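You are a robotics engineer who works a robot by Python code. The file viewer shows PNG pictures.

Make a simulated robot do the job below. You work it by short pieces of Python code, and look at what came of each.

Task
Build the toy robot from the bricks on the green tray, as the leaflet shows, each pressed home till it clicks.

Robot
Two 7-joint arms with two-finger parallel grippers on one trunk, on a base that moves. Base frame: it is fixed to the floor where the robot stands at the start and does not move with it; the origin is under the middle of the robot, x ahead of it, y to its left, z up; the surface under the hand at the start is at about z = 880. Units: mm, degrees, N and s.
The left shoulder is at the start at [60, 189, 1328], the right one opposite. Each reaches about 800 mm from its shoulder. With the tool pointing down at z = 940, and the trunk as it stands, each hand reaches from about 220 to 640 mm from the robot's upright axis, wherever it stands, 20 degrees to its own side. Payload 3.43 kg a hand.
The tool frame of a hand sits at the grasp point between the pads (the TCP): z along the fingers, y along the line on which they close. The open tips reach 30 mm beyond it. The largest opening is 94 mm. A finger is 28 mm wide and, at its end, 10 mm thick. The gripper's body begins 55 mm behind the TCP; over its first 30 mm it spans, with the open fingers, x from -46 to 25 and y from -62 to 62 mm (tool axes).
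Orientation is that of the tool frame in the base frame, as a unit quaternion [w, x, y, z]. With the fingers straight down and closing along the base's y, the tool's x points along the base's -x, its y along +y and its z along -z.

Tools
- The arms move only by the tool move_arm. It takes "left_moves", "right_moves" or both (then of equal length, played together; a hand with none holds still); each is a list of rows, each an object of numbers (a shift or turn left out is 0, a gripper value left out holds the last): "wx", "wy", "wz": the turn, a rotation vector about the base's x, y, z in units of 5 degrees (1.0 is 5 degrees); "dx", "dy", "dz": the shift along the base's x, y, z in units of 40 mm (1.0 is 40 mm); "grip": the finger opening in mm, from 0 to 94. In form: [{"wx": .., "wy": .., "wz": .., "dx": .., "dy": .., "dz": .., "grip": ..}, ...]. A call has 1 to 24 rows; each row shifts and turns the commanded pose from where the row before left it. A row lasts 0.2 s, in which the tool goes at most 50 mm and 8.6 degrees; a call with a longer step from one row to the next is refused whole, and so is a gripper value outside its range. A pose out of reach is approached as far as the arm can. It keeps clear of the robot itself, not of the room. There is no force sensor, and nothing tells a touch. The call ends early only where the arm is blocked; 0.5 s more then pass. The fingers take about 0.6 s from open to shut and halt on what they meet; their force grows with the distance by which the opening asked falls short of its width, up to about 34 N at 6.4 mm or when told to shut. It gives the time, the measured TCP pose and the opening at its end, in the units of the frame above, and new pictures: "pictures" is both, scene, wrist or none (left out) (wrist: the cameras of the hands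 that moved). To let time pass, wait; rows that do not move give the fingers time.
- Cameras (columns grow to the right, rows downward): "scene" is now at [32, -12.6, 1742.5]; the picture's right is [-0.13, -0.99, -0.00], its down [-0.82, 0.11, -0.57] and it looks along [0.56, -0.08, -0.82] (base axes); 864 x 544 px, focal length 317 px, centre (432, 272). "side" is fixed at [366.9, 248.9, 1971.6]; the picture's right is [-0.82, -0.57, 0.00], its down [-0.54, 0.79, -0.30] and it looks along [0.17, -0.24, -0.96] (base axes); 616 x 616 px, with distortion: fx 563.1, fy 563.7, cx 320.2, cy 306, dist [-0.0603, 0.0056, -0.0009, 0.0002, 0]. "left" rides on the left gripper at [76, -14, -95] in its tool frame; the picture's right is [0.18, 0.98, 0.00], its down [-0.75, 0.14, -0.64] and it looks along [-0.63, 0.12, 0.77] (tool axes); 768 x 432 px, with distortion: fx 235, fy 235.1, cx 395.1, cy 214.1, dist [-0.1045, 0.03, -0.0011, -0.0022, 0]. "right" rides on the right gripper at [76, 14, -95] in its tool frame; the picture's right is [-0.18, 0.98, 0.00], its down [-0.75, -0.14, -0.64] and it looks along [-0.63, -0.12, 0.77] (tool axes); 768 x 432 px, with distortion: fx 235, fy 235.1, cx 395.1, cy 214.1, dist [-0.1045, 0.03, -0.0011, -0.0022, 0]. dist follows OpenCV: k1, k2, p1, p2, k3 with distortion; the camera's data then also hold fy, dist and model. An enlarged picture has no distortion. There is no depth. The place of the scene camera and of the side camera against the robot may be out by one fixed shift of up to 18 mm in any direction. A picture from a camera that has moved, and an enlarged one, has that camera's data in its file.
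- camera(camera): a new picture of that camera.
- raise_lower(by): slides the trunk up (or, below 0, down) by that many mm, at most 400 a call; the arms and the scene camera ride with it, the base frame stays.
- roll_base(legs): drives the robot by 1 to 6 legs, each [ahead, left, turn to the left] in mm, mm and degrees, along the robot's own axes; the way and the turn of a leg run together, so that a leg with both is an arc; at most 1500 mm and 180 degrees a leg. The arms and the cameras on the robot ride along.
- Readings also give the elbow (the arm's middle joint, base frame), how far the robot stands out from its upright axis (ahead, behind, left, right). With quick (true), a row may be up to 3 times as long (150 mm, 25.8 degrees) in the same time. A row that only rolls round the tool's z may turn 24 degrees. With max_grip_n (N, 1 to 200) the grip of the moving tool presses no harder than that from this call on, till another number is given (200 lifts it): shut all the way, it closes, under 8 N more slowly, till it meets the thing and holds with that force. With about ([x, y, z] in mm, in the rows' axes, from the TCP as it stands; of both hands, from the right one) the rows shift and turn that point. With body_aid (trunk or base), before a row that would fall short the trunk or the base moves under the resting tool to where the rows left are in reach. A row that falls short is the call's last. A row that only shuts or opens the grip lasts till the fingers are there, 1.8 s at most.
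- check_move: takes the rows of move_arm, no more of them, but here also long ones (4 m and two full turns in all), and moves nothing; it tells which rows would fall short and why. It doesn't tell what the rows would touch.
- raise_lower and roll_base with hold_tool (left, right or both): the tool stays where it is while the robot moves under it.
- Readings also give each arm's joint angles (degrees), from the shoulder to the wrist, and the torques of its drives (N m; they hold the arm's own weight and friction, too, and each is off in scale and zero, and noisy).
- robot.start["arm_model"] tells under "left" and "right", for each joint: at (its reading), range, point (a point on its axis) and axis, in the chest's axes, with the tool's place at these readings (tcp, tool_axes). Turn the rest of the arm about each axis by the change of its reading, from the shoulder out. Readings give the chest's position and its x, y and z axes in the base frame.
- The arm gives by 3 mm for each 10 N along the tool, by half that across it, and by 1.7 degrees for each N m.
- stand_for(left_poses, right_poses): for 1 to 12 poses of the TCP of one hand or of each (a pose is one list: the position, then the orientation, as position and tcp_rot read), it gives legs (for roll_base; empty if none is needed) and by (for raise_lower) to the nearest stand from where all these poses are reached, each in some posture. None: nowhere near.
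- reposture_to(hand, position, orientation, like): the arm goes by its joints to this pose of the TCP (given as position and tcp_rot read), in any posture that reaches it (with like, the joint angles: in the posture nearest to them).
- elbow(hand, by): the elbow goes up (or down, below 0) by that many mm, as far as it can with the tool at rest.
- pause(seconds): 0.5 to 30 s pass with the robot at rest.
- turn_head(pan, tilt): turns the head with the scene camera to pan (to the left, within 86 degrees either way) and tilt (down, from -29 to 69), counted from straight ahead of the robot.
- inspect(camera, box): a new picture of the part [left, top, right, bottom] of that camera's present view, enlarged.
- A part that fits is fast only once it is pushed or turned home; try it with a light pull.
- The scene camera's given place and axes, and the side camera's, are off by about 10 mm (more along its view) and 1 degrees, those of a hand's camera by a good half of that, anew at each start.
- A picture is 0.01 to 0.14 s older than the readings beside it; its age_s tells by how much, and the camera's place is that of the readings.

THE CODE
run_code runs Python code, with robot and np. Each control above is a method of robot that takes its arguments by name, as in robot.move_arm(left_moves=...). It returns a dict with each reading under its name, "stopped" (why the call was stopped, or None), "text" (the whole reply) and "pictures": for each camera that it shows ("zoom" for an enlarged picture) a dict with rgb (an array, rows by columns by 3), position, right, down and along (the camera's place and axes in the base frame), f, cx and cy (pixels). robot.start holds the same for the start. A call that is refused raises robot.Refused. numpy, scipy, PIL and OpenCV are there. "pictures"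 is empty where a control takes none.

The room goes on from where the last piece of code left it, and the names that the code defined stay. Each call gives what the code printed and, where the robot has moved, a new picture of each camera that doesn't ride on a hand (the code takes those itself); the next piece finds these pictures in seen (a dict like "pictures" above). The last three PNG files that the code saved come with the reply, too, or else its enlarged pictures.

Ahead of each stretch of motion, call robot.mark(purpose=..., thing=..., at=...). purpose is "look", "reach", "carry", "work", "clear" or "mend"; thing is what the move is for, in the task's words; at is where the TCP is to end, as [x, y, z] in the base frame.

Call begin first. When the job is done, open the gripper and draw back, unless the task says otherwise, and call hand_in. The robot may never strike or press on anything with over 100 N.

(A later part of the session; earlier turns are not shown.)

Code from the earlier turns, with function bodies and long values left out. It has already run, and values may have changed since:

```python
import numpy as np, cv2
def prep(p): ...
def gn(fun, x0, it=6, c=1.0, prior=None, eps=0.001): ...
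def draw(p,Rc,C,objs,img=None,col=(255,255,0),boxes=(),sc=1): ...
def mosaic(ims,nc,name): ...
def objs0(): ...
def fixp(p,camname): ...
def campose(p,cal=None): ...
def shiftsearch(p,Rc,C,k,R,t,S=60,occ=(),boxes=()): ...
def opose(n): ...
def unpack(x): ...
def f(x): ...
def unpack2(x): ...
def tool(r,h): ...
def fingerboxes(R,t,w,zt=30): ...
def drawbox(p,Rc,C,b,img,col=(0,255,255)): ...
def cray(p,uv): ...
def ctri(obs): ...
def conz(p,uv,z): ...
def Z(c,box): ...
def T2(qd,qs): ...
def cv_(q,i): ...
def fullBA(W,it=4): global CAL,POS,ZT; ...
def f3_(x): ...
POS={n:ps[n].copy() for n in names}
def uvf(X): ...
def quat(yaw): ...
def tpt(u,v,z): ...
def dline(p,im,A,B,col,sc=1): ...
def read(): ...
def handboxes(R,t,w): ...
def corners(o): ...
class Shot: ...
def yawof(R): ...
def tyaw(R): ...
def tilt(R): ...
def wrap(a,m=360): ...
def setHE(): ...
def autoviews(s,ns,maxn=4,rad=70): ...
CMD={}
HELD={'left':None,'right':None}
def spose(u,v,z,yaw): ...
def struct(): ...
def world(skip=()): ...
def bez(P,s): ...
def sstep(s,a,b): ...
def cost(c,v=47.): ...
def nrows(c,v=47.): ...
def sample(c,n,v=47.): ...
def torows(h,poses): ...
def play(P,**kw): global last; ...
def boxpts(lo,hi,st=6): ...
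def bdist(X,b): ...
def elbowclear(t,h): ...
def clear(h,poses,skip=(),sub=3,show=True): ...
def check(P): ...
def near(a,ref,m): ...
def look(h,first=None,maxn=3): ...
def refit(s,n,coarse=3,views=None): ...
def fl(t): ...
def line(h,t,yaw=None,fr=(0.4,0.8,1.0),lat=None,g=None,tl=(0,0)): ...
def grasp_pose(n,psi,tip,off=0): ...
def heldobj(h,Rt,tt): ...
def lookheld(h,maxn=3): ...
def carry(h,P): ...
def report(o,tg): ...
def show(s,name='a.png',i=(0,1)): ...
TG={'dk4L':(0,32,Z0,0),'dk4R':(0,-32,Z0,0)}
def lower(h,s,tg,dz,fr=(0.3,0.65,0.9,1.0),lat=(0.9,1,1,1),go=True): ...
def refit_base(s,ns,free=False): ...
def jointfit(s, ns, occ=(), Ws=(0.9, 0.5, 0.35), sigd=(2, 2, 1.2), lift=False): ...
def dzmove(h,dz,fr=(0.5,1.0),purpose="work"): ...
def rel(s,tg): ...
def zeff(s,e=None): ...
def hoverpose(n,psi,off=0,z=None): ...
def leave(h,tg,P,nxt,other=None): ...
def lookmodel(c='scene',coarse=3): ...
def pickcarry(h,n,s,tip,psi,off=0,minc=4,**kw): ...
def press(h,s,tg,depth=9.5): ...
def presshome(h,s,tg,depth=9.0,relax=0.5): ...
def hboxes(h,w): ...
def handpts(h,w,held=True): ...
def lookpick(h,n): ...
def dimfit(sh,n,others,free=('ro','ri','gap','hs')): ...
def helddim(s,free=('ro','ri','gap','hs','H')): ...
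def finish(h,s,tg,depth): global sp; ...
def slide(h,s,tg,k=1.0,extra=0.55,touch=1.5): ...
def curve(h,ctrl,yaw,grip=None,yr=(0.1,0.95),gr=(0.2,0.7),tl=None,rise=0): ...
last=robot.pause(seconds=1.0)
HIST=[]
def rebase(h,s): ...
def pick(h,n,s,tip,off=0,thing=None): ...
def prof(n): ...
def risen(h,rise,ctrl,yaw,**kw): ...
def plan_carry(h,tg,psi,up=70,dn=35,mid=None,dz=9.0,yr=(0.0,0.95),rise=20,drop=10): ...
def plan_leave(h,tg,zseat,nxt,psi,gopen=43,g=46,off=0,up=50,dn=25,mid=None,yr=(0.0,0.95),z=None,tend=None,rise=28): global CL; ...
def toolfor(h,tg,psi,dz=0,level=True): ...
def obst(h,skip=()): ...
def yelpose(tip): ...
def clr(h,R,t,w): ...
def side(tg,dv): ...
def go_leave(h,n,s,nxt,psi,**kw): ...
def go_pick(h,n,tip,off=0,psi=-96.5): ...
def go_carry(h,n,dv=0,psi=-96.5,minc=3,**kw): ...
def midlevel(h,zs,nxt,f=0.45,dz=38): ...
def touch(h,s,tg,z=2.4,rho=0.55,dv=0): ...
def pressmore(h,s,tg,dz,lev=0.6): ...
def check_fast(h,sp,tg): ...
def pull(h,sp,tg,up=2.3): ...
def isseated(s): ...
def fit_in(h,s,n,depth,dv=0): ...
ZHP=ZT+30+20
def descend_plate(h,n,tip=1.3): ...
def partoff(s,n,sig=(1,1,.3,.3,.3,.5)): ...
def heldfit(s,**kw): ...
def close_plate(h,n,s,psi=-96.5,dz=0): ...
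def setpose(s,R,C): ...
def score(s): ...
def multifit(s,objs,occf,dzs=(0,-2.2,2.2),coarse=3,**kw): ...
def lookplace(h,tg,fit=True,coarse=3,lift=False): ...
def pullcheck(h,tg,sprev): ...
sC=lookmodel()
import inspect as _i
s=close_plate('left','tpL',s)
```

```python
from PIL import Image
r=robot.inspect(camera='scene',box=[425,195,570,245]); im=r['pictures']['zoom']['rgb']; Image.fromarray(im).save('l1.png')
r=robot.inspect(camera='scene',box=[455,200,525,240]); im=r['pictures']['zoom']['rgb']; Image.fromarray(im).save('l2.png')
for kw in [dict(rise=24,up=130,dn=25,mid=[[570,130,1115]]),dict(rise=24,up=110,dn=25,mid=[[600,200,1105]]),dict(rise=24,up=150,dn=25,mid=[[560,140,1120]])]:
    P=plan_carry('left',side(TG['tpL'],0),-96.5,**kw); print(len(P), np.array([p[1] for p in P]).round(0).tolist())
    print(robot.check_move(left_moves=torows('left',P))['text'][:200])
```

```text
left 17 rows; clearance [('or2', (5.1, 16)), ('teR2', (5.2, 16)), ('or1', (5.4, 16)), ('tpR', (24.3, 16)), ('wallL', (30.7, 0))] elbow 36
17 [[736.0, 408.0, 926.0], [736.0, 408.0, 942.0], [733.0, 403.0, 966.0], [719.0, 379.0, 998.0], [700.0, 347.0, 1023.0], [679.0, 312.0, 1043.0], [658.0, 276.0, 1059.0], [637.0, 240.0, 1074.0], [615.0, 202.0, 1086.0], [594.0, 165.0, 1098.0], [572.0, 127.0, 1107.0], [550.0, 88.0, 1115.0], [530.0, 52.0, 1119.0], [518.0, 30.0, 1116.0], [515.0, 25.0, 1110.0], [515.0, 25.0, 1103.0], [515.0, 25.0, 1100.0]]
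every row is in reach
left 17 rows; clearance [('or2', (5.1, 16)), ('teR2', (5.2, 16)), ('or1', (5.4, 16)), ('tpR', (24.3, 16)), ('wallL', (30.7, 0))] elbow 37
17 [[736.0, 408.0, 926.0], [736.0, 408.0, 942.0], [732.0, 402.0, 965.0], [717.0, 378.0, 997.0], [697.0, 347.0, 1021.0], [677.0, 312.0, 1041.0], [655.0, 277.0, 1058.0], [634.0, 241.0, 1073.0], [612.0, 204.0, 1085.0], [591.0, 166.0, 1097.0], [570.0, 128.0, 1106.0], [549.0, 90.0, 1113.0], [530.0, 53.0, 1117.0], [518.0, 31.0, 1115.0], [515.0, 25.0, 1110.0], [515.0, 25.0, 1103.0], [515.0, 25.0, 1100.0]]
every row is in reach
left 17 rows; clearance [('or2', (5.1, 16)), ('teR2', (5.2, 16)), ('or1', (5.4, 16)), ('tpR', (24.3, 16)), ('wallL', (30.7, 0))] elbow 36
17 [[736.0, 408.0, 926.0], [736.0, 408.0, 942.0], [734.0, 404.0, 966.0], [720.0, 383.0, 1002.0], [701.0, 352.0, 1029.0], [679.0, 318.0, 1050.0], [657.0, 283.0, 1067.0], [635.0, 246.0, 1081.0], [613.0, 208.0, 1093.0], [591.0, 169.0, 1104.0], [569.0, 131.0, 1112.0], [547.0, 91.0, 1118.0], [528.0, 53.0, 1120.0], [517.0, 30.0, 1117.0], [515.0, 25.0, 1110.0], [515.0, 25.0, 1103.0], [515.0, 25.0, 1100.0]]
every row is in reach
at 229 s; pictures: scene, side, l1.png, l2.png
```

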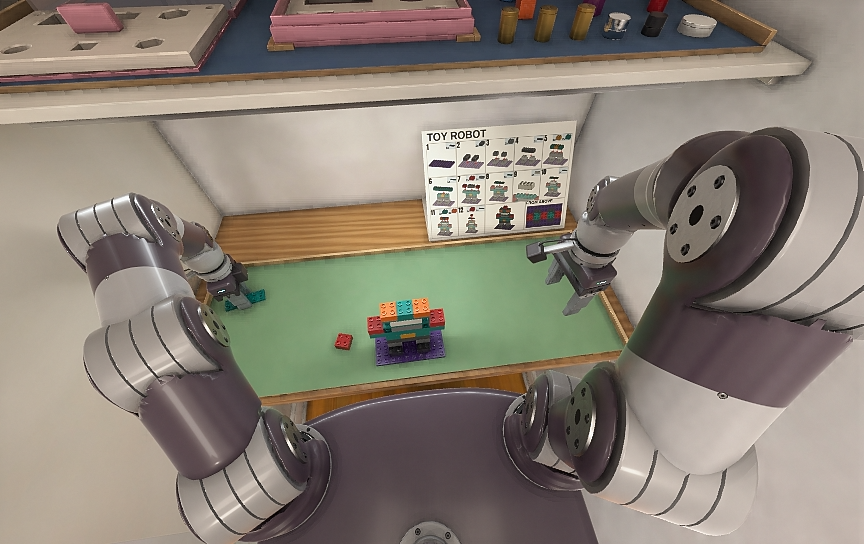

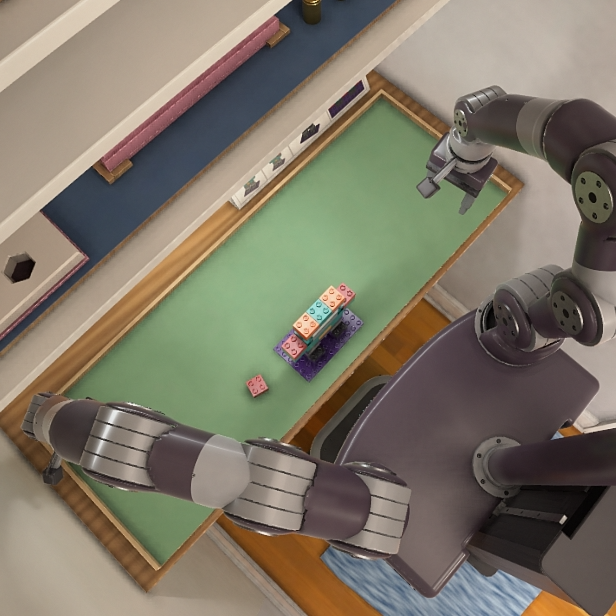

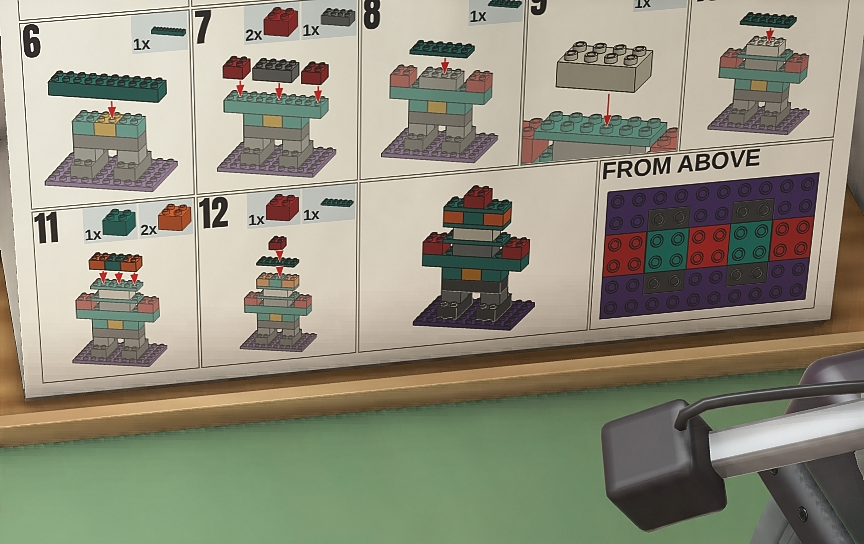

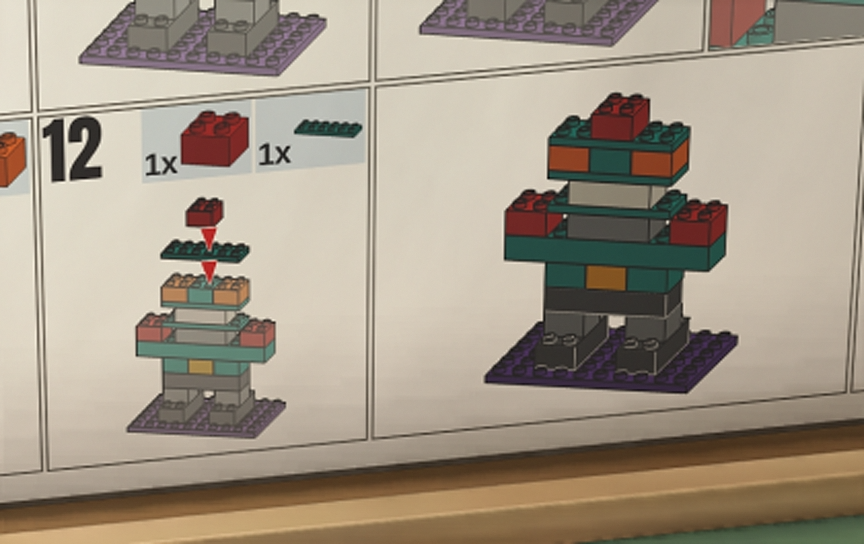

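```python
s=go_carry('left','tpL',rise=24,up=130,dn=25,mid=[[570,130,1115]])
```

```text
left 17 rows; clearance [('or2', (5.1, 16)), ('teR2', (5.2, 16)), ('or1', (5.4, 16)), ('tpR', (24.3, 16)), ('wallL', (30.7, 0))] elbow 36
left rows 17 cmd [ 515.09   24.76 1099.62] read [ 513.    22.7 1101.2] w 30.8 elb [333. 217.] 1476.6 t 233.2
left [] (3421, 0.36) model moved [ 0.    0.05 -0.02  0.   -0.   -0.  ] 
 true-cmd [ 0.55 -2.58  0.74] -0.3 tilt [0.39 0.16] true-read [ 2.64 -0.52 -0.84]
 held tpL in tool [ 0.61 -0.04 31.2 ] change [-0.17  0.06  0.16  0.03 -0.15 -0.07] (1115, 0.27) sd [0.13 0.05 0.19 0.12 0.2  0.08]
 brick - place (u,v,z) [ 1.1  -1.77  9.58] yaw -0.22 lean(u,v) deg [ 0.23 -0.45]
at 233 s; pictures: scene, side, a.png
```

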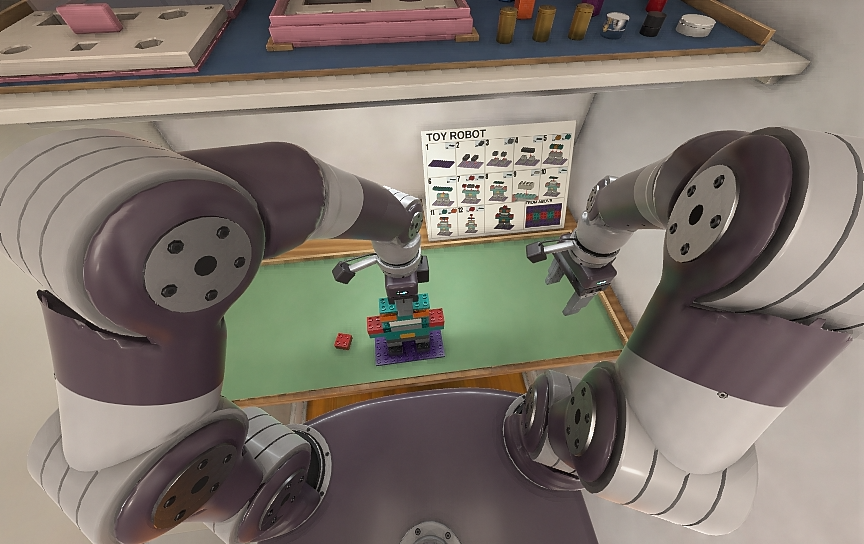

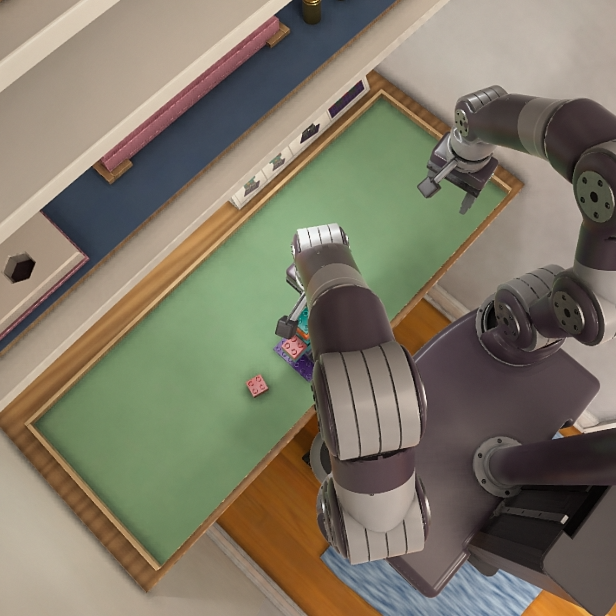

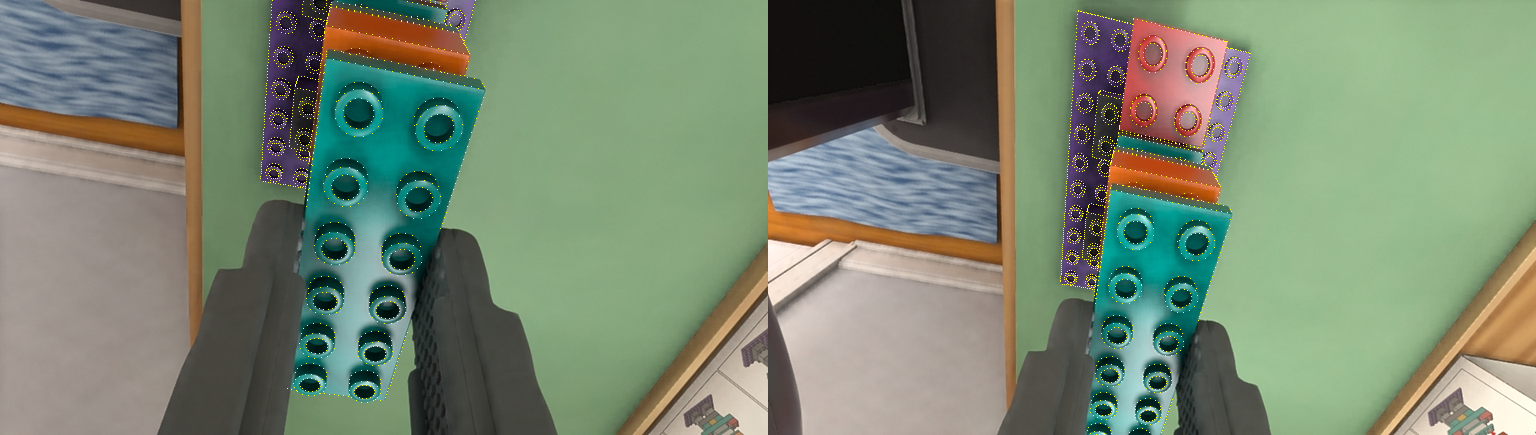

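```python
s=fit_in('left',s,'tpL',13.0); print(s.fast)
```

```text
left rows 4 cmd [ 515.16   23.33 1093.19] read [ 514.4   23.7 1097. ] w 30.8 elb [335. 218.] 1476.4 t 234.2
[0.02, -7.7, -6.45, -2.93, -0.04, -0.02, -0.02]
left [] (3421, 0.37) model moved [ 0.01  0.05 -0.    0.   -0.   -0.  ] 
 true-cmd [0.73 0.78 1.79] -0.2 tilt [0.12 0.19] true-read [ 1.49  0.41 -2.02]
 held tpL in tool [ 0.51 -0.03 31.27] change [-0.1   0.    0.07  0.02 -0.07 -0.04] (1157, 0.27) sd [0.13 0.05 0.18 0.12 0.19 0.08]
 brick - place (u,v,z) [ 1.1  -0.13  4.12] yaw -0.2 lean(u,v) deg [ 0.23 -0.1 ]
 seated False abs error hover [-0.9  -1.28] touch [-0.17 -0.51]
 seated False 4.52
left rows 2 cmd [ 513.55   23.74 1093.48] read [ 513.9   24.3 1096.1] w 30.8 elb [332. 221.] 1475.9 t 234.8
[-0.91, -7.13, -5.69, -2.31, -0.04, 0.33, 0.03]
left [] (3506, 0.33) model moved [-0.03  0.05  0.05  0.   -0.   -0.  ] 
 true-cmd [1.82 0.79 1.39] 0.15 tilt [-0.14 -0.13] true-read [ 1.47  0.22 -1.23]
 held tpL in tool [ 0.43  0.   31.38] change [-0.07  0.03  0.1   0.02 -0.11  0.06] (1157, 0.28) sd [0.13 0.05 0.18 0.11 0.19 0.08]
 brick - place (u,v,z) [ 0.78 -0.02  3.9 ] yaw 0.24 lean(u,v) deg [-0.13  0.22]
 seated False
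 seated False 4.12
False
at 235 s; pictures: scene, side, a.png
```

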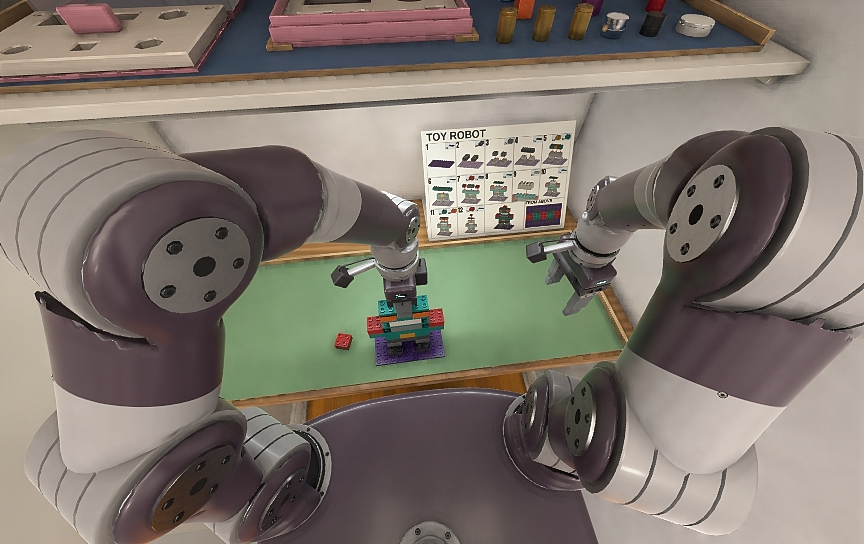

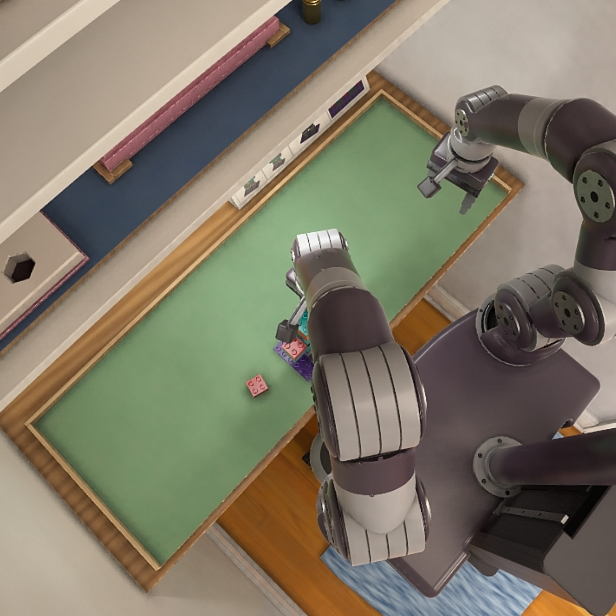

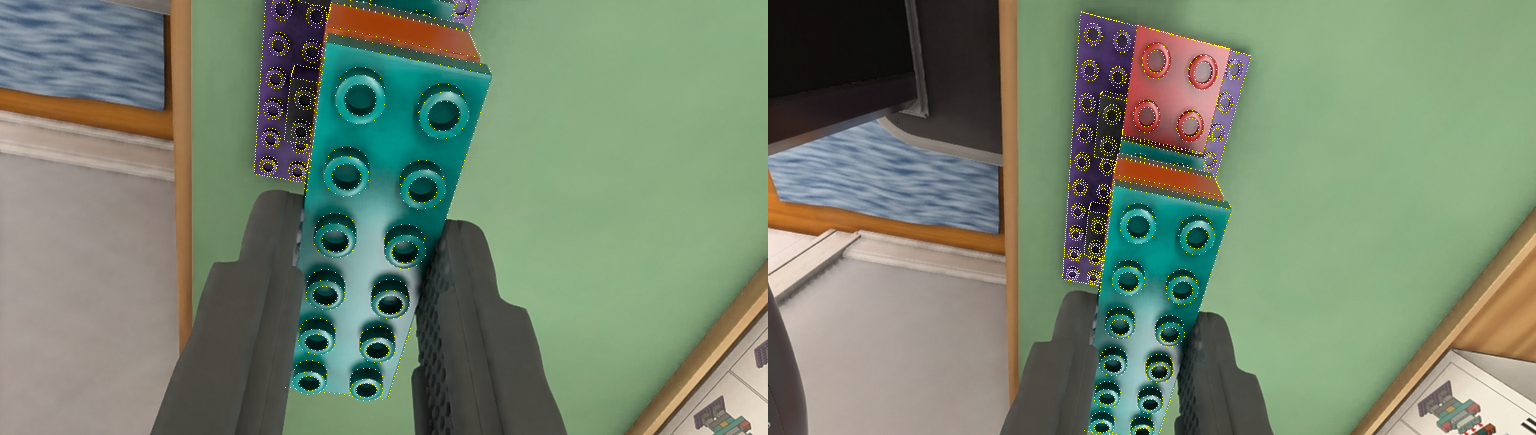

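```python
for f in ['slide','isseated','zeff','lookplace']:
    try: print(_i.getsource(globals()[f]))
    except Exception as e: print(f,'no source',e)
s=lookplace('left',TG['tpL']); isseated(s)
for hh in HIST[-8:]: print(hh)
```

```text
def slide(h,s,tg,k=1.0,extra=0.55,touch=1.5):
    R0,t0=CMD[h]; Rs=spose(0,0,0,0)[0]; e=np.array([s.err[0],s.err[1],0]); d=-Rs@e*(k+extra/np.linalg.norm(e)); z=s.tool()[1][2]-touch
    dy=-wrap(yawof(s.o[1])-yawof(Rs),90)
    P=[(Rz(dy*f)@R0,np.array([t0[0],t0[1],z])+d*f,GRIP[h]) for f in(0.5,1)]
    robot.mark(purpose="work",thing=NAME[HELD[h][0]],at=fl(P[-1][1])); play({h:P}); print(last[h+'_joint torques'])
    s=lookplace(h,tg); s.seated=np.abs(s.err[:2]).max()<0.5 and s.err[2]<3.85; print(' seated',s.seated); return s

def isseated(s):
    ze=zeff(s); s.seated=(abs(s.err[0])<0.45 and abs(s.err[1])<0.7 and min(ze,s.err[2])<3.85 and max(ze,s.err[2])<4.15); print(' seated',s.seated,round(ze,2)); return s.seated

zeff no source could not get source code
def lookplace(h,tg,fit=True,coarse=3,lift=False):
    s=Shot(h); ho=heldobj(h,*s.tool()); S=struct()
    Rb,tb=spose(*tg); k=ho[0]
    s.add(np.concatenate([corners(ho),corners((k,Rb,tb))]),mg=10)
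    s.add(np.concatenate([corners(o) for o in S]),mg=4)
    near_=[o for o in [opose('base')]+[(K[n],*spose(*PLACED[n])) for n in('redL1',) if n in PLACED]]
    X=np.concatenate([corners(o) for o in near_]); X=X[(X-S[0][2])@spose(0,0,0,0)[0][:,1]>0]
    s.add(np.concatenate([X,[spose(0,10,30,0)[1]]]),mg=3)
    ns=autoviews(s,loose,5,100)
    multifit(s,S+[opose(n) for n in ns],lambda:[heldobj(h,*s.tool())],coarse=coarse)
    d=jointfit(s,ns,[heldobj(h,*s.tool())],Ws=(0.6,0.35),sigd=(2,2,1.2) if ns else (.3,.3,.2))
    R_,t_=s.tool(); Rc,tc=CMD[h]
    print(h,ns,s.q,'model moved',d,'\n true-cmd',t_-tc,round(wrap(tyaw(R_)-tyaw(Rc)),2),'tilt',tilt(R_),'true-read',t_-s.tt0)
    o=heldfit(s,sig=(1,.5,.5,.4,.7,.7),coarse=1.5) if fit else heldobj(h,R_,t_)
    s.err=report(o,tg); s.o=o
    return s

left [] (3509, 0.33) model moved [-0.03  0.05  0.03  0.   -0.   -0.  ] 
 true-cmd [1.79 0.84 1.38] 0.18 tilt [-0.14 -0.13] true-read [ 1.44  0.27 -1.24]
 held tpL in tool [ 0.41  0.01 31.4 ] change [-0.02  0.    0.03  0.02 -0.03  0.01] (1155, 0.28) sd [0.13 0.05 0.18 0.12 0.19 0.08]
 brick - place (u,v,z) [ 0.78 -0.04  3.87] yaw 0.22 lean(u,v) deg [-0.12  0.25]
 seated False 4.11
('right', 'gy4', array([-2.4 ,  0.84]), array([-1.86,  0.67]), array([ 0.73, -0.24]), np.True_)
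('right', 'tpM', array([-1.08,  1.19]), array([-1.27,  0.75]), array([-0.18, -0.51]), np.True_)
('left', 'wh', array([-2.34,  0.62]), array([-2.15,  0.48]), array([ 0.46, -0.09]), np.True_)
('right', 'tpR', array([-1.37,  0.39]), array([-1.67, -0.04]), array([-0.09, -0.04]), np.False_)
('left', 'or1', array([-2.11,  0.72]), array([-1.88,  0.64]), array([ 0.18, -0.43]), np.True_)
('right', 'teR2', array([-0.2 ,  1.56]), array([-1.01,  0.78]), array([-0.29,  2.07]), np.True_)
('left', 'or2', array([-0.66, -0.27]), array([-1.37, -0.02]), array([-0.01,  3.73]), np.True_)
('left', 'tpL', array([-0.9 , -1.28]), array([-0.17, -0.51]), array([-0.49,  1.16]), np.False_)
at 235 s; pictures: 910_zoom.png, 911_zoom.png, 912_zoom.png
```

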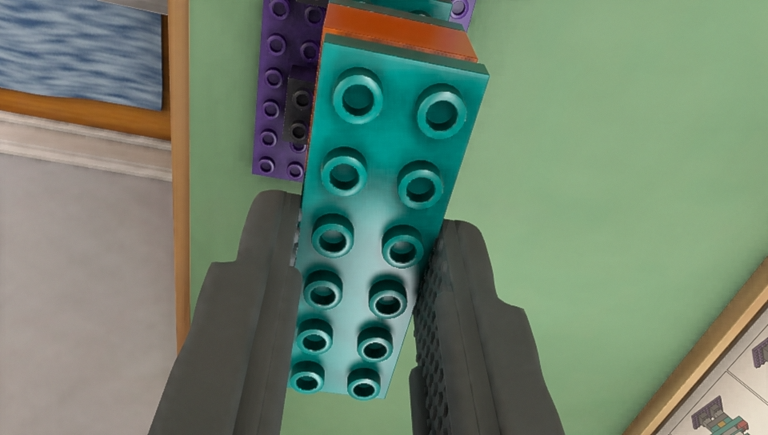

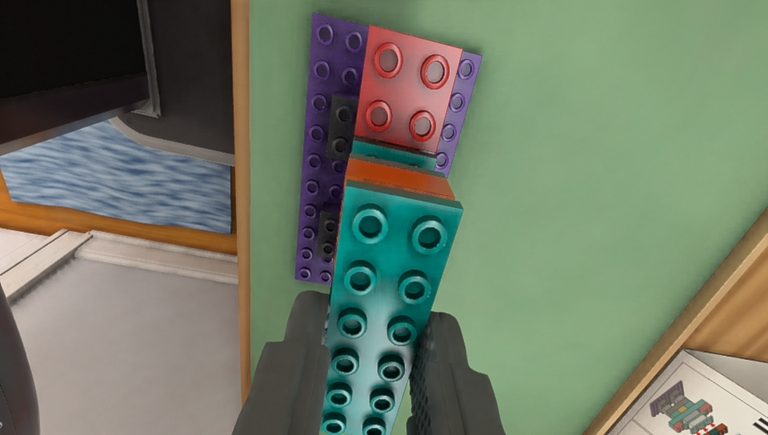

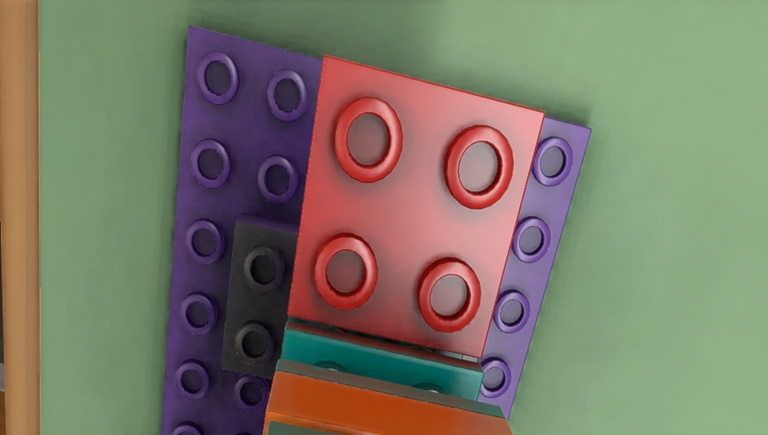

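```python
s=slide('left',s,TG['tpL'],extra=0.3,touch=1.3); isseated(s)
if s.seated:
    s.err[2]=np.clip(s.err[2],3.2,3.8); s=finish('left',s,TG['tpL'],13.0); print('fast',s.fast)
else: show(s)
```

```text
left rows 2 cmd [ 512.49   23.94 1093.56] read [ 510.5   26.7 1095. ] w 30.8 elb [332. 221.] 1477.9 t 235.3
[-0.64, -7.07, -5.94, -2.22, 0.01, 0.53, 0.03]
left [] (3506, 0.36) model moved [-0.04  0.03  0.11  0.   -0.   -0.  ] 
 true-cmd [1.95 0.53 0.9 ] 0.29 tilt [-0.07 -0.23] true-read [ 3.94 -2.23 -0.54]
 held tpL in tool [ 0.47 -0.03 31.32] change [ 0.05 -0.03 -0.08  0.03  0.07 -0.06] (1148, 0.29) sd [0.13 0.05 0.18 0.12 0.19 0.08]
 brick - place (u,v,z) [-0.04 -0.2   3.55] yaw 0.06 lean(u,v) deg [-0.21  0.1 ]
 seated True
 seated True 3.81
left rows 3 cmd [ 513.46   24.2  1077.91] read [ 512.1   25.6 1092. ] w 30.8 elb [337. 219.] 1476.3 t 236.2
[-0.65, 2.38, 3.39, 3.99, 0.27, 0.15, -0.17]
left [] (3521, 0.35) model moved [-0.02  0.04  0.04  0.   -0.   -0.  ] 
 true-cmd [ 0.88  0.35 12.49] 0.12 tilt [-0.32 -0.39] true-read [ 2.24 -1.04 -1.6 ]
 held tpL in tool [ 0.46 -0.03 31.15] change [-0.01  0.   -0.17  0.02  0.14 -0.09] (1181, 0.29) sd [0.14 0.05 0.19 0.12 0.19 0.08]
 brick - place (u,v,z) [-0.01 -0.29 -0.34] yaw -0.06 lean(u,v) deg [-0.41  0.18]
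 gap 0.04
left rows 2 cmd [ 513.46   24.2  1092.7 ] read [ 510.6   28.1 1091.8] w 30.7 elb [333. 220.] 1475.7 t 236.9
[-0.5, -8.76, -8.6, -4.84, -0.08, 0.17, 0.05]
 held tpL in tool [ 0.53 -0.04 31.06] change [ 0.06 -0.02 -0.09  0.01  0.05 -0.02] (1201, 0.29) sd [0.12 0.05 0.18 0.12 0.18 0.08]
 brick - place (u,v,z) [ 0.13 -0.19 -0.1 ] yaw 0.05 lean(u,v) deg [-0.23  0.15]
 hand against model since the press [0.27 0.01 0.15] (3505, 0.32) | reading rose -0.2
 gap 0.04 -> 0.18
fast True
at 237 s; pictures: scene, side, a.png
```

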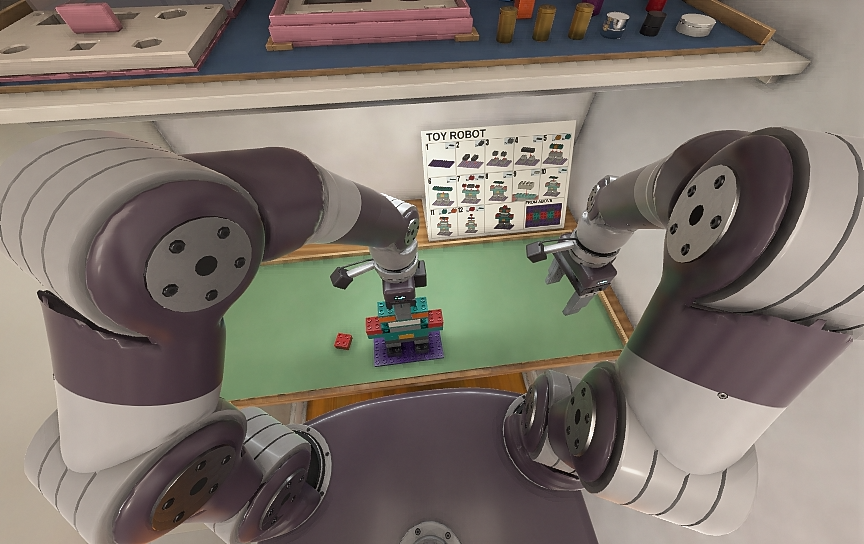

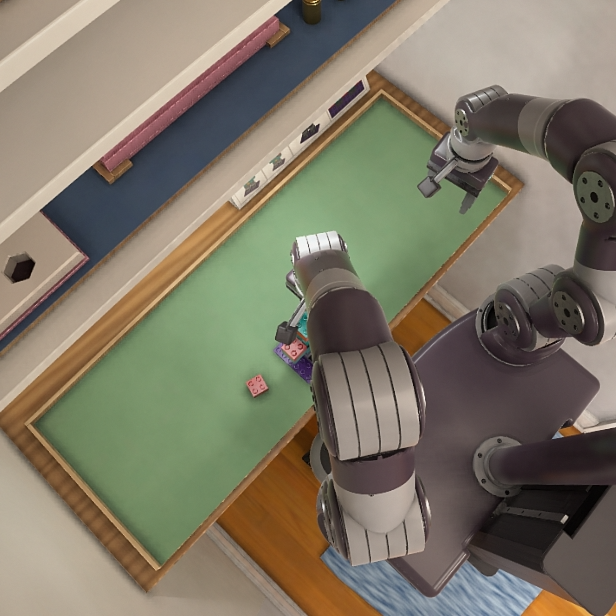

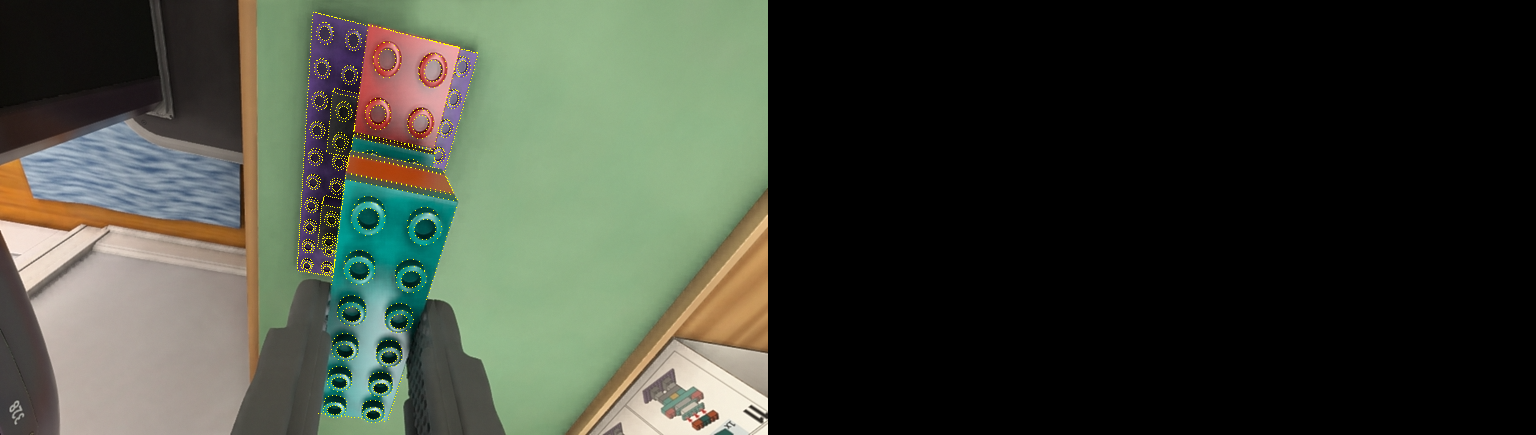

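```python
s.zs-=0.8
print(POS['redL2'], s.zs)
for kw in [dict(up=30,dn=45,rise=20,mid=midlevel('left',s.zs,'redL2',0.8,25)),dict(up=25,dn=45,rise=16,mid=midlevel('left',s.zs,'redL2',0.9,10)),dict(up=25,dn=60,rise=16,mid=midlevel('left',s.zs,'redL2',0.95,15))]:
    P=plan_leave('left',TG['tpL'],s.zs,'redL2',-114,**kw); print(CL, np.array([[*p[1],p[2]] for p in P]).round(0).tolist())
    print(robot.check_move(left_moves=torows('left',P))['text'][:200])
```

```text
[ 551.69  174.2  -114.23] 1089.5985931233215
left 10 rows; clearance [('tpL', (1.2, 3)), ('teR2', (4.3, 0)), ('or2', (4.4, 0)), ('or1', (5.4, 0)), ('redL2', (14.7, 9))] elbow 68
(1.2, np.float64(68.32858062471809)) [[513.0, 24.0, 1090.0, 0.0], [513.0, 24.0, 1090.0, 43.0], [513.0, 24.0, 1096.0, 43.0], [513.0, 24.0, 1110.0, 43.0], [519.0, 44.0, 1112.0, 43.0], [527.0, 79.0, 1101.0, 43.0], [536.0, 112.0, 1080.0, 43.0], [543.0, 139.0, 1052.0, 45.0], [548.0, 159.0, 1018.0, 46.0], [551.0, 170.0, 984.0, 46.0], [552.0, 174.0, 961.0, 46.0], [552.0, 174.0, 953.0, 46.0]]
every row is in reach
left 9 rows; clearance [('tpL', (0.5, 3)), ('or1', (2.7, 3)), ('teR2', (4.3, 0)), ('or2', (4.4, 0)), ('redL2', (14.7, 8))] elbow 68
(0.5, np.float64(68.32858062471809)) [[513.0, 24.0, 1090.0, 0.0], [513.0, 24.0, 1090.0, 43.0], [513.0, 24.0, 1095.0, 43.0], [513.0, 24.0, 1106.0, 43.0], [520.0, 48.0, 1106.0, 43.0], [530.0, 89.0, 1091.0, 43.0], [539.0, 126.0, 1065.0, 44.0], [547.0, 155.0, 1029.0, 45.0], [551.0, 170.0, 989.0, 46.0], [552.0, 174.0, 963.0, 46.0], [552.0, 174.0, 953.0, 46.0]]
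every row is in reach
left 10 rows; clearance [('tpL', (0.4, 3)), ('teR2', (4.3, 0)), ('or2', (4.4, 0)), ('or1', (5.4, 3)), ('redL2', (14.7, 9))] elbow 68
(0.4, np.float64(68.32858062471809)) [[513.0, 24.0, 1090.0, 0.0], [513.0, 24.0, 1090.0, 43.0], [513.0, 24.0, 1095.0, 43.0], [513.0, 24.0, 1106.0, 43.0], [519.0, 45.0, 1107.0, 43.0], [528.0, 81.0, 1099.0, 43.0], [537.0, 116.0, 1081.0, 43.0], [544.0, 145.0, 1055.0, 45.0], [549.0, 164.0, 1020.0, 46.0], [551.0, 173.0, 984.0, 46.0], [552.0, 174.0, 961.0, 46.0], [552.0, 174.0, 953.0, 46.0]]
every row is in reach
at 237 s; pictures: scene, side
```

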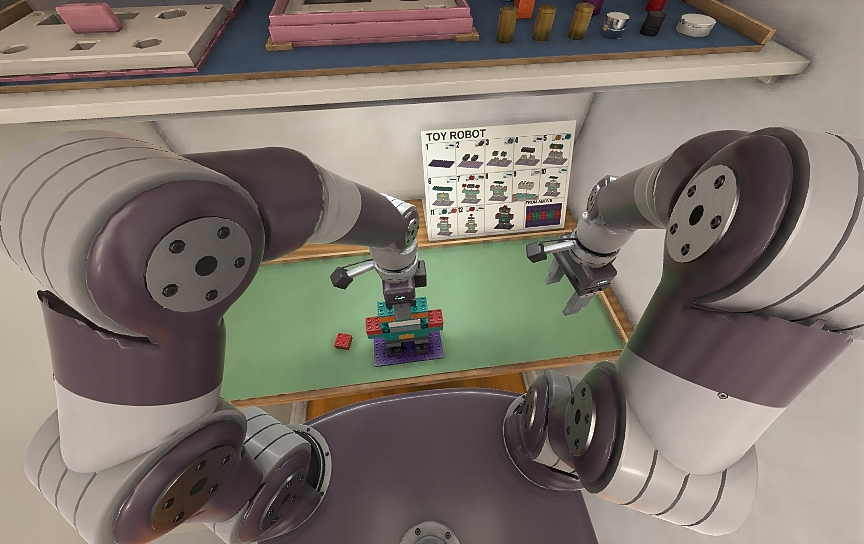

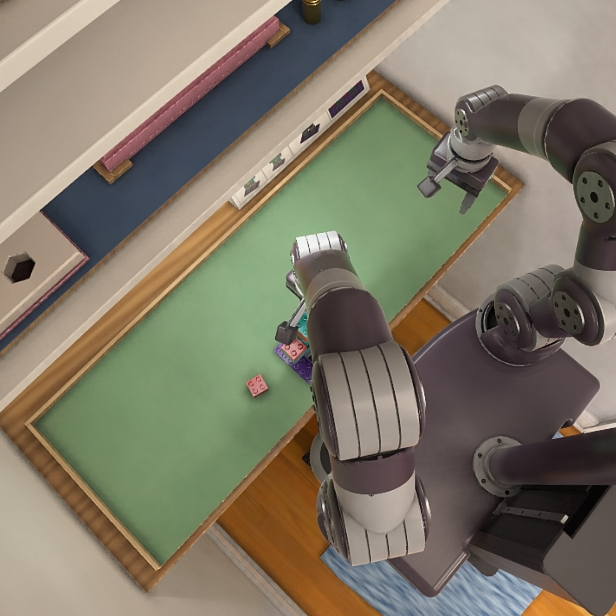

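```python
for kw in [dict(up=42,dn=55,rise=22,mid=midlevel('left',s.zs,'redL2',0.95,40)),dict(up=40,dn=50,rise=24,mid=midlevel('left',s.zs,'redL2',0.9,45))]:
    P=plan_leave('left',TG['tpL'],s.zs,'redL2',-114,**kw); print(CL, np.array([[*p[1],p[2]] for p in P]).round(0).tolist())
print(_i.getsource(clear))
```

```text
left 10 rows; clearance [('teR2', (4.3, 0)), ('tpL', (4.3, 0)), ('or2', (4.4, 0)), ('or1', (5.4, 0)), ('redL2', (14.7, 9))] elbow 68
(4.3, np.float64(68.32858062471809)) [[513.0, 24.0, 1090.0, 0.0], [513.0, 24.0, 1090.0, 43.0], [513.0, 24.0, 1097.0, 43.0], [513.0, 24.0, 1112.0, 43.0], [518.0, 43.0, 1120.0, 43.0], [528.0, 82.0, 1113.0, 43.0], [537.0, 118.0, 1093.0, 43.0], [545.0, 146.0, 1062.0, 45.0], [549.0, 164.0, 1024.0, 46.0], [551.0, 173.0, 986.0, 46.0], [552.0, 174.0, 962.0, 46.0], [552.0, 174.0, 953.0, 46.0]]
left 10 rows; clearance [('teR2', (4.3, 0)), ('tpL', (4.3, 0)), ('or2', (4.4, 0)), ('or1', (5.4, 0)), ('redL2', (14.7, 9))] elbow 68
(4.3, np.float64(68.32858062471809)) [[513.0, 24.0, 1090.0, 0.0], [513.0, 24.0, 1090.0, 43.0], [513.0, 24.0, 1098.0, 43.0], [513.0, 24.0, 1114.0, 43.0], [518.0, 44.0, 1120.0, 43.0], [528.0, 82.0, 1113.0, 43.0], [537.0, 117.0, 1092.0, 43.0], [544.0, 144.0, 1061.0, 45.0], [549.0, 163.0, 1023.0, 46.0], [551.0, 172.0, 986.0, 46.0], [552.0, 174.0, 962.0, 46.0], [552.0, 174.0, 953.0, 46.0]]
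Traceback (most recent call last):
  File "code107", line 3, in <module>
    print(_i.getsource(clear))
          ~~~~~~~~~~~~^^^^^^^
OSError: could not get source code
at 237 s; pictures: none, as the robot has not moved
```

```python
go_leave('left','tpL',s,'redL2',-114,up=40,dn=50,rise=24,mid=midlevel('left',s.zs,'redL2',0.9,45))
sC=lookmodel(); sC.o=None
s=lookpick('left','redL2'); show(s,i=(0,)); print(s.ok)
```

```text
left 10 rows; clearance [('teR2', (4.3, 0)), ('tpL', (4.3, 0)), ('or2', (4.4, 0)), ('or1', (5.4, 0)), ('redL2', (14.7, 9))] elbow 68
left rows 2 cmd [ 513.46   24.2  1089.6 ] read [ 511.6   26.3 1090. ] w 42.9 elb [333. 217.] 1476.7 t 237.6
left rows 10 cmd [551.69 174.2  952.79] read [551.2 177.9 953. ] w 46.2 elb [429. 263.] 1415.7 t 240.2
scene [] (4010, 0.32) model moved [-0.59  1.84 -0.41  0.   -0.    0.  ]
left ['redL2', 'base'] (988, 0.86) e [ 0.16 -0.51  0.72 -3.21 -0.83 -0.4 ] 
  true-cmd [-0.84  3.91 -0.15] 1.23 tilt [-0.29 -0.34] | true-read [-0.36  0.22 -0.35] 0.82 tiltread [-0.45 -0.57]
  redL2 shift [ 0.17 -0.06  0.93] (286, 0.57)
True
at 240 s; pictures: scene, side, a.png
```

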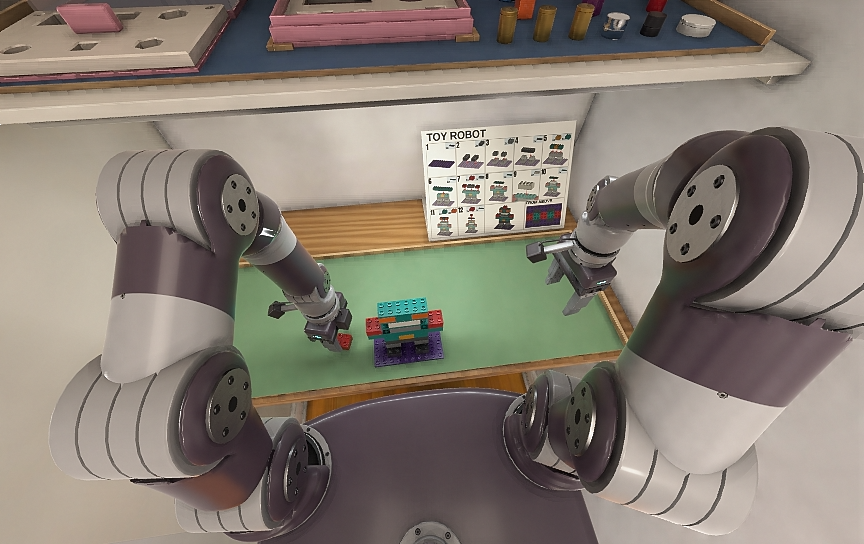

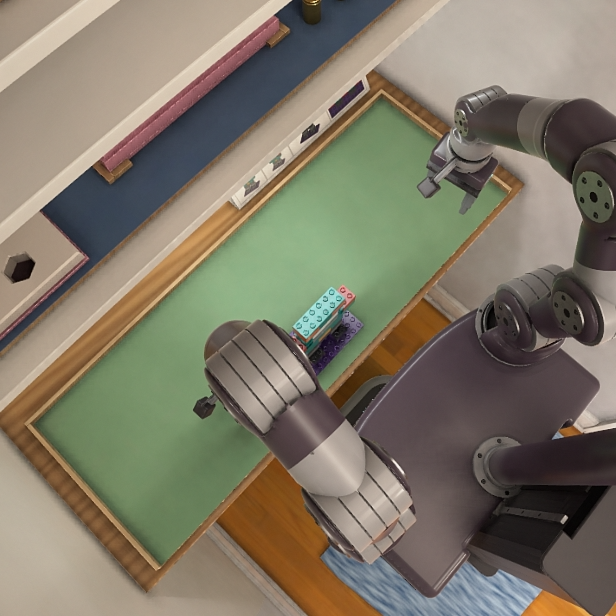

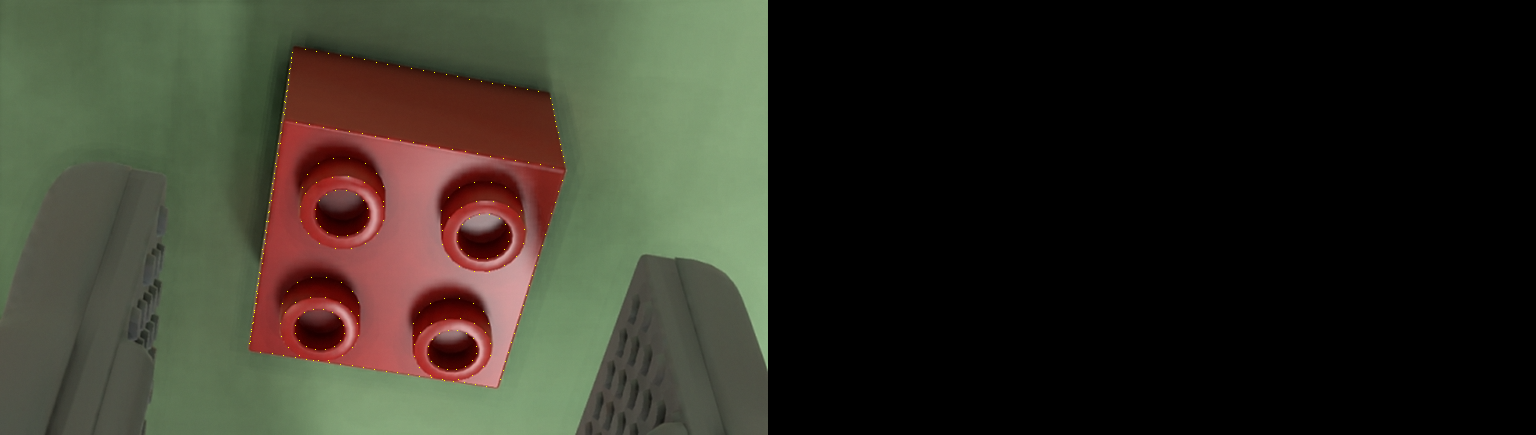

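```python
sC=lookmodel(); sC.o=None
try: print(partoff(sC,'tpL'))
except Exception as e: print('partoff',e)
s=go_pick('left','redL2',4.0)
P=plan_carry('left',side(TG['redL2'],0),-96.5,rise=100,up=220,dn=22); print(np.array([p[1] for p in P]).round(0).tolist())
```

```text
scene [] (3999, 0.32) model moved [-0.33  0.9   0.05  0.   -0.    0.  ]
  tpL [-0.05 -0.    0.01  0.01  0.02 -0.01] (674, 0.19) sd [0.17 0.07 0.28]
[-0.05 -0.    0.01  0.01  0.02 -0.01]
left ['redL2', 'base'] (1028, 0.78) e [ 0.06 -0.5   0.57 -3.21 -0.6   0.04] 
  true-cmd [-0.94  3.62 -0.48] 1.11 tilt [-0.21 -0.46] | true-read [-0.46 -0.07 -0.69] 0.7 tiltread [-0.45 -0.57]
  redL2 shift [ 0.04 -0.02 -0.04] (285, 0.52)
left 3 rows; clearance [('redL2', (6.8, 0)), ('te10', (22.1, 2)), ('redL1', (22.1, 2)), ('base', (47.7, 2)), ('tpR', (53.0, 2))] elbow 42
left rows 5 cmd [551.9  174.12 920.79] read [552.5 172.  921.4] w 30.9 elb [451. 259.] 1390.1 t 241.7
left [] None true-cmd [ 2.55 -1.9  -0.19] -0.98 tilt [-0.1   0.32]
 held redL2 in tool [ 0.96 -0.14 33.81] change [ 0.95 -0.08 -0.19 -0.01  0.06  0.05] (228, 0.47) sd [0.18 0.06 0.23 0.12 0.25 0.22]
 brick at [554.52 173.1  886.79] -114.37307869556044 tilt [-0.04  0.29]
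left 15 rows; clearance [('tpL', (5.2, 14)), ('or1', (11.6, 14)), ('teR2', (11.6, 14)), ('or2', (11.7, 14)), ('te10', (22.1, 1))] elbow 49
[[552.0, 174.0, 930.0], [552.0, 174.0, 948.0], [552.0, 174.0, 966.0], [552.0, 174.0, 984.0], [552.0, 174.0, 1003.0], [552.0, 174.0, 1021.0], [551.0, 172.0, 1043.0], [548.0, 158.0, 1080.0], [540.0, 130.0, 1109.0], [530.0, 93.0, 1125.0], [521.0, 56.0, 1130.0], [515.0, 34.0, 1125.0], [513.0, 29.0, 1119.0], [513.0, 29.0, 1112.0], [513.0, 29.0, 1109.0]]
at 242 s; pictures: scene, side, a.png
```

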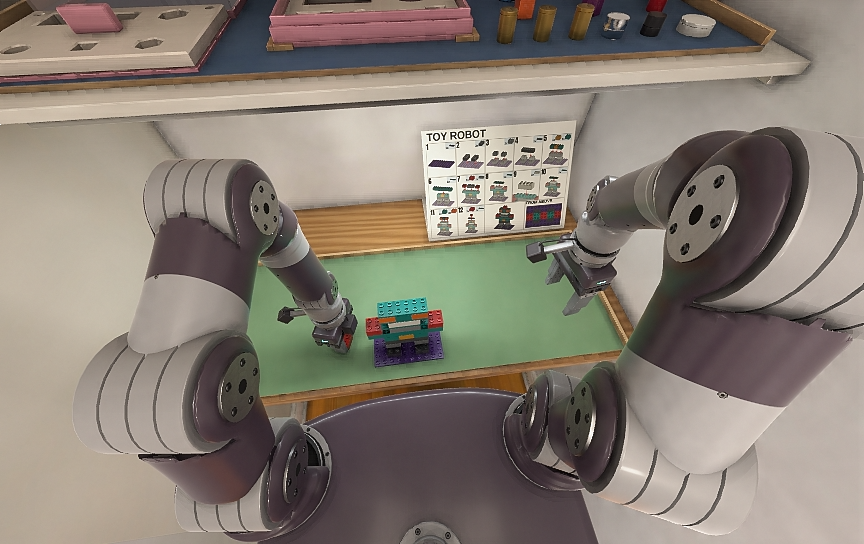

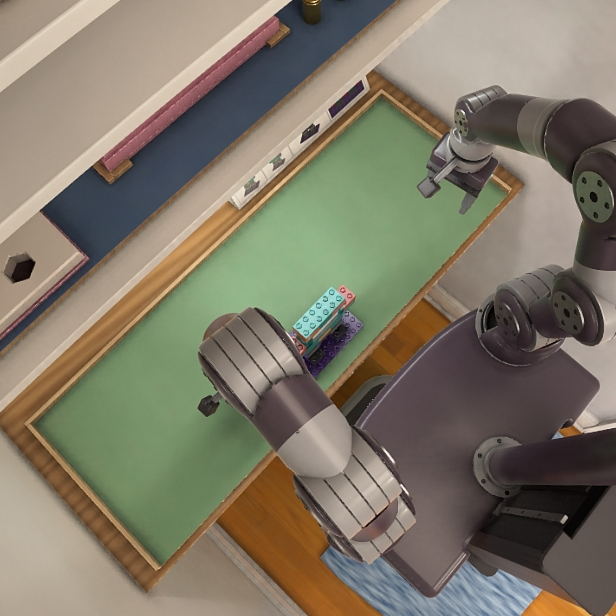

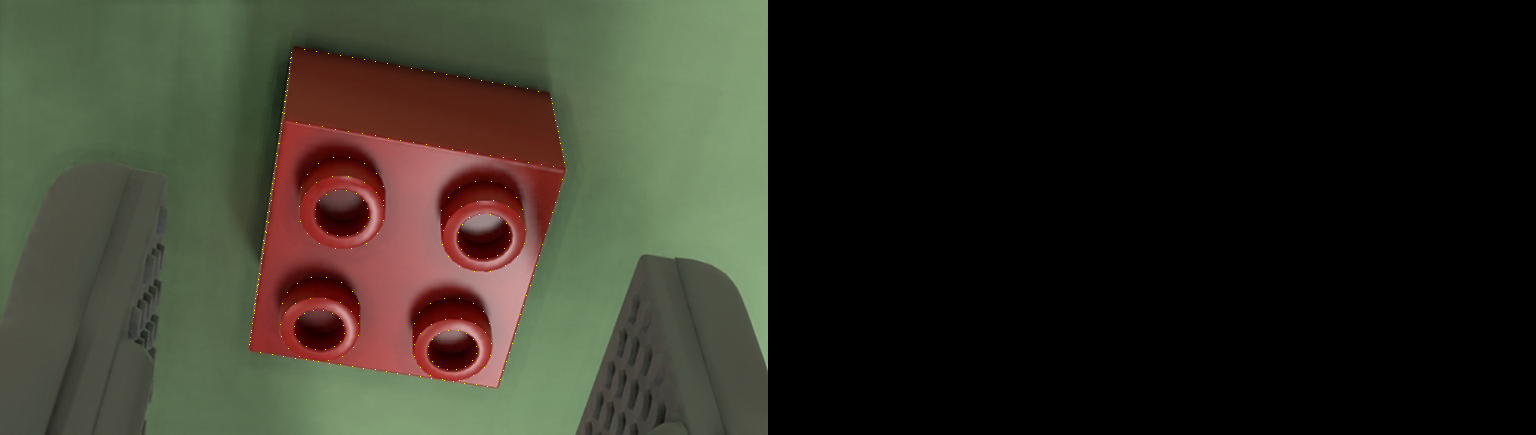

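```python
P=plan_carry('left',side(TG['redL2'],0),-96.5,rise=48,up=225,dn=22); print(np.array([p[1] for p in P]).round(0).tolist())
c,el=clear('left',P,show=False); print(c,el)
s=go_carry('left','redL2',rise=48,up=225,dn=22)
```

```text
left 13 rows; clearance [('tpL', (5.2, 12)), ('or1', (11.6, 12)), ('teR2', (11.6, 12)), ('or2', (11.7, 12)), ('te10', (22.1, 1))] elbow 49
[[552.0, 174.0, 930.0], [552.0, 174.0, 950.0], [552.0, 174.0, 969.0], [552.0, 173.0, 991.0], [550.0, 167.0, 1030.0], [546.0, 152.0, 1069.0], [539.0, 127.0, 1101.0], [530.0, 93.0, 1122.0], [521.0, 56.0, 1130.0], [515.0, 34.0, 1125.0], [513.0, 29.0, 1119.0], [513.0, 29.0, 1112.0], [513.0, 29.0, 1109.0]]
5.2 49.093189288080936
left 13 rows; clearance [('tpL', (5.2, 12)), ('or1', (11.6, 12)), ('teR2', (11.6, 12)), ('or2', (11.7, 12)), ('te10', (22.1, 1))] elbow 49
left rows 13 cmd [ 513.37   28.85 1108.69] read [ 512.4   27.4 1110.8] w 30.9 elb [327. 228.] 1479.2 t 244.6
left [] (3233, 0.38) model moved [-0.01  0.05  0.04  0.   -0.   -0.  ] 
 true-cmd [ 1.07 -2.71 -0.21] -1.12 tilt [0.19 0.3 ] true-read [ 2.05 -1.25 -2.31]
 held redL2 in tool [ 1.17 -0.16 33.57] change [ 0.19 -0.02 -0.25 -0.    0.1  -0.01] (459, 0.3) sd [0.18 0.06 0.22 0.11 0.26 0.21]
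 brick - place (u,v,z) [ 0.64 -0.39  9.04] yaw -1.15 lean(u,v) deg [ 0.32 -0.32]
at 245 s; pictures: scene, side, a.png
```

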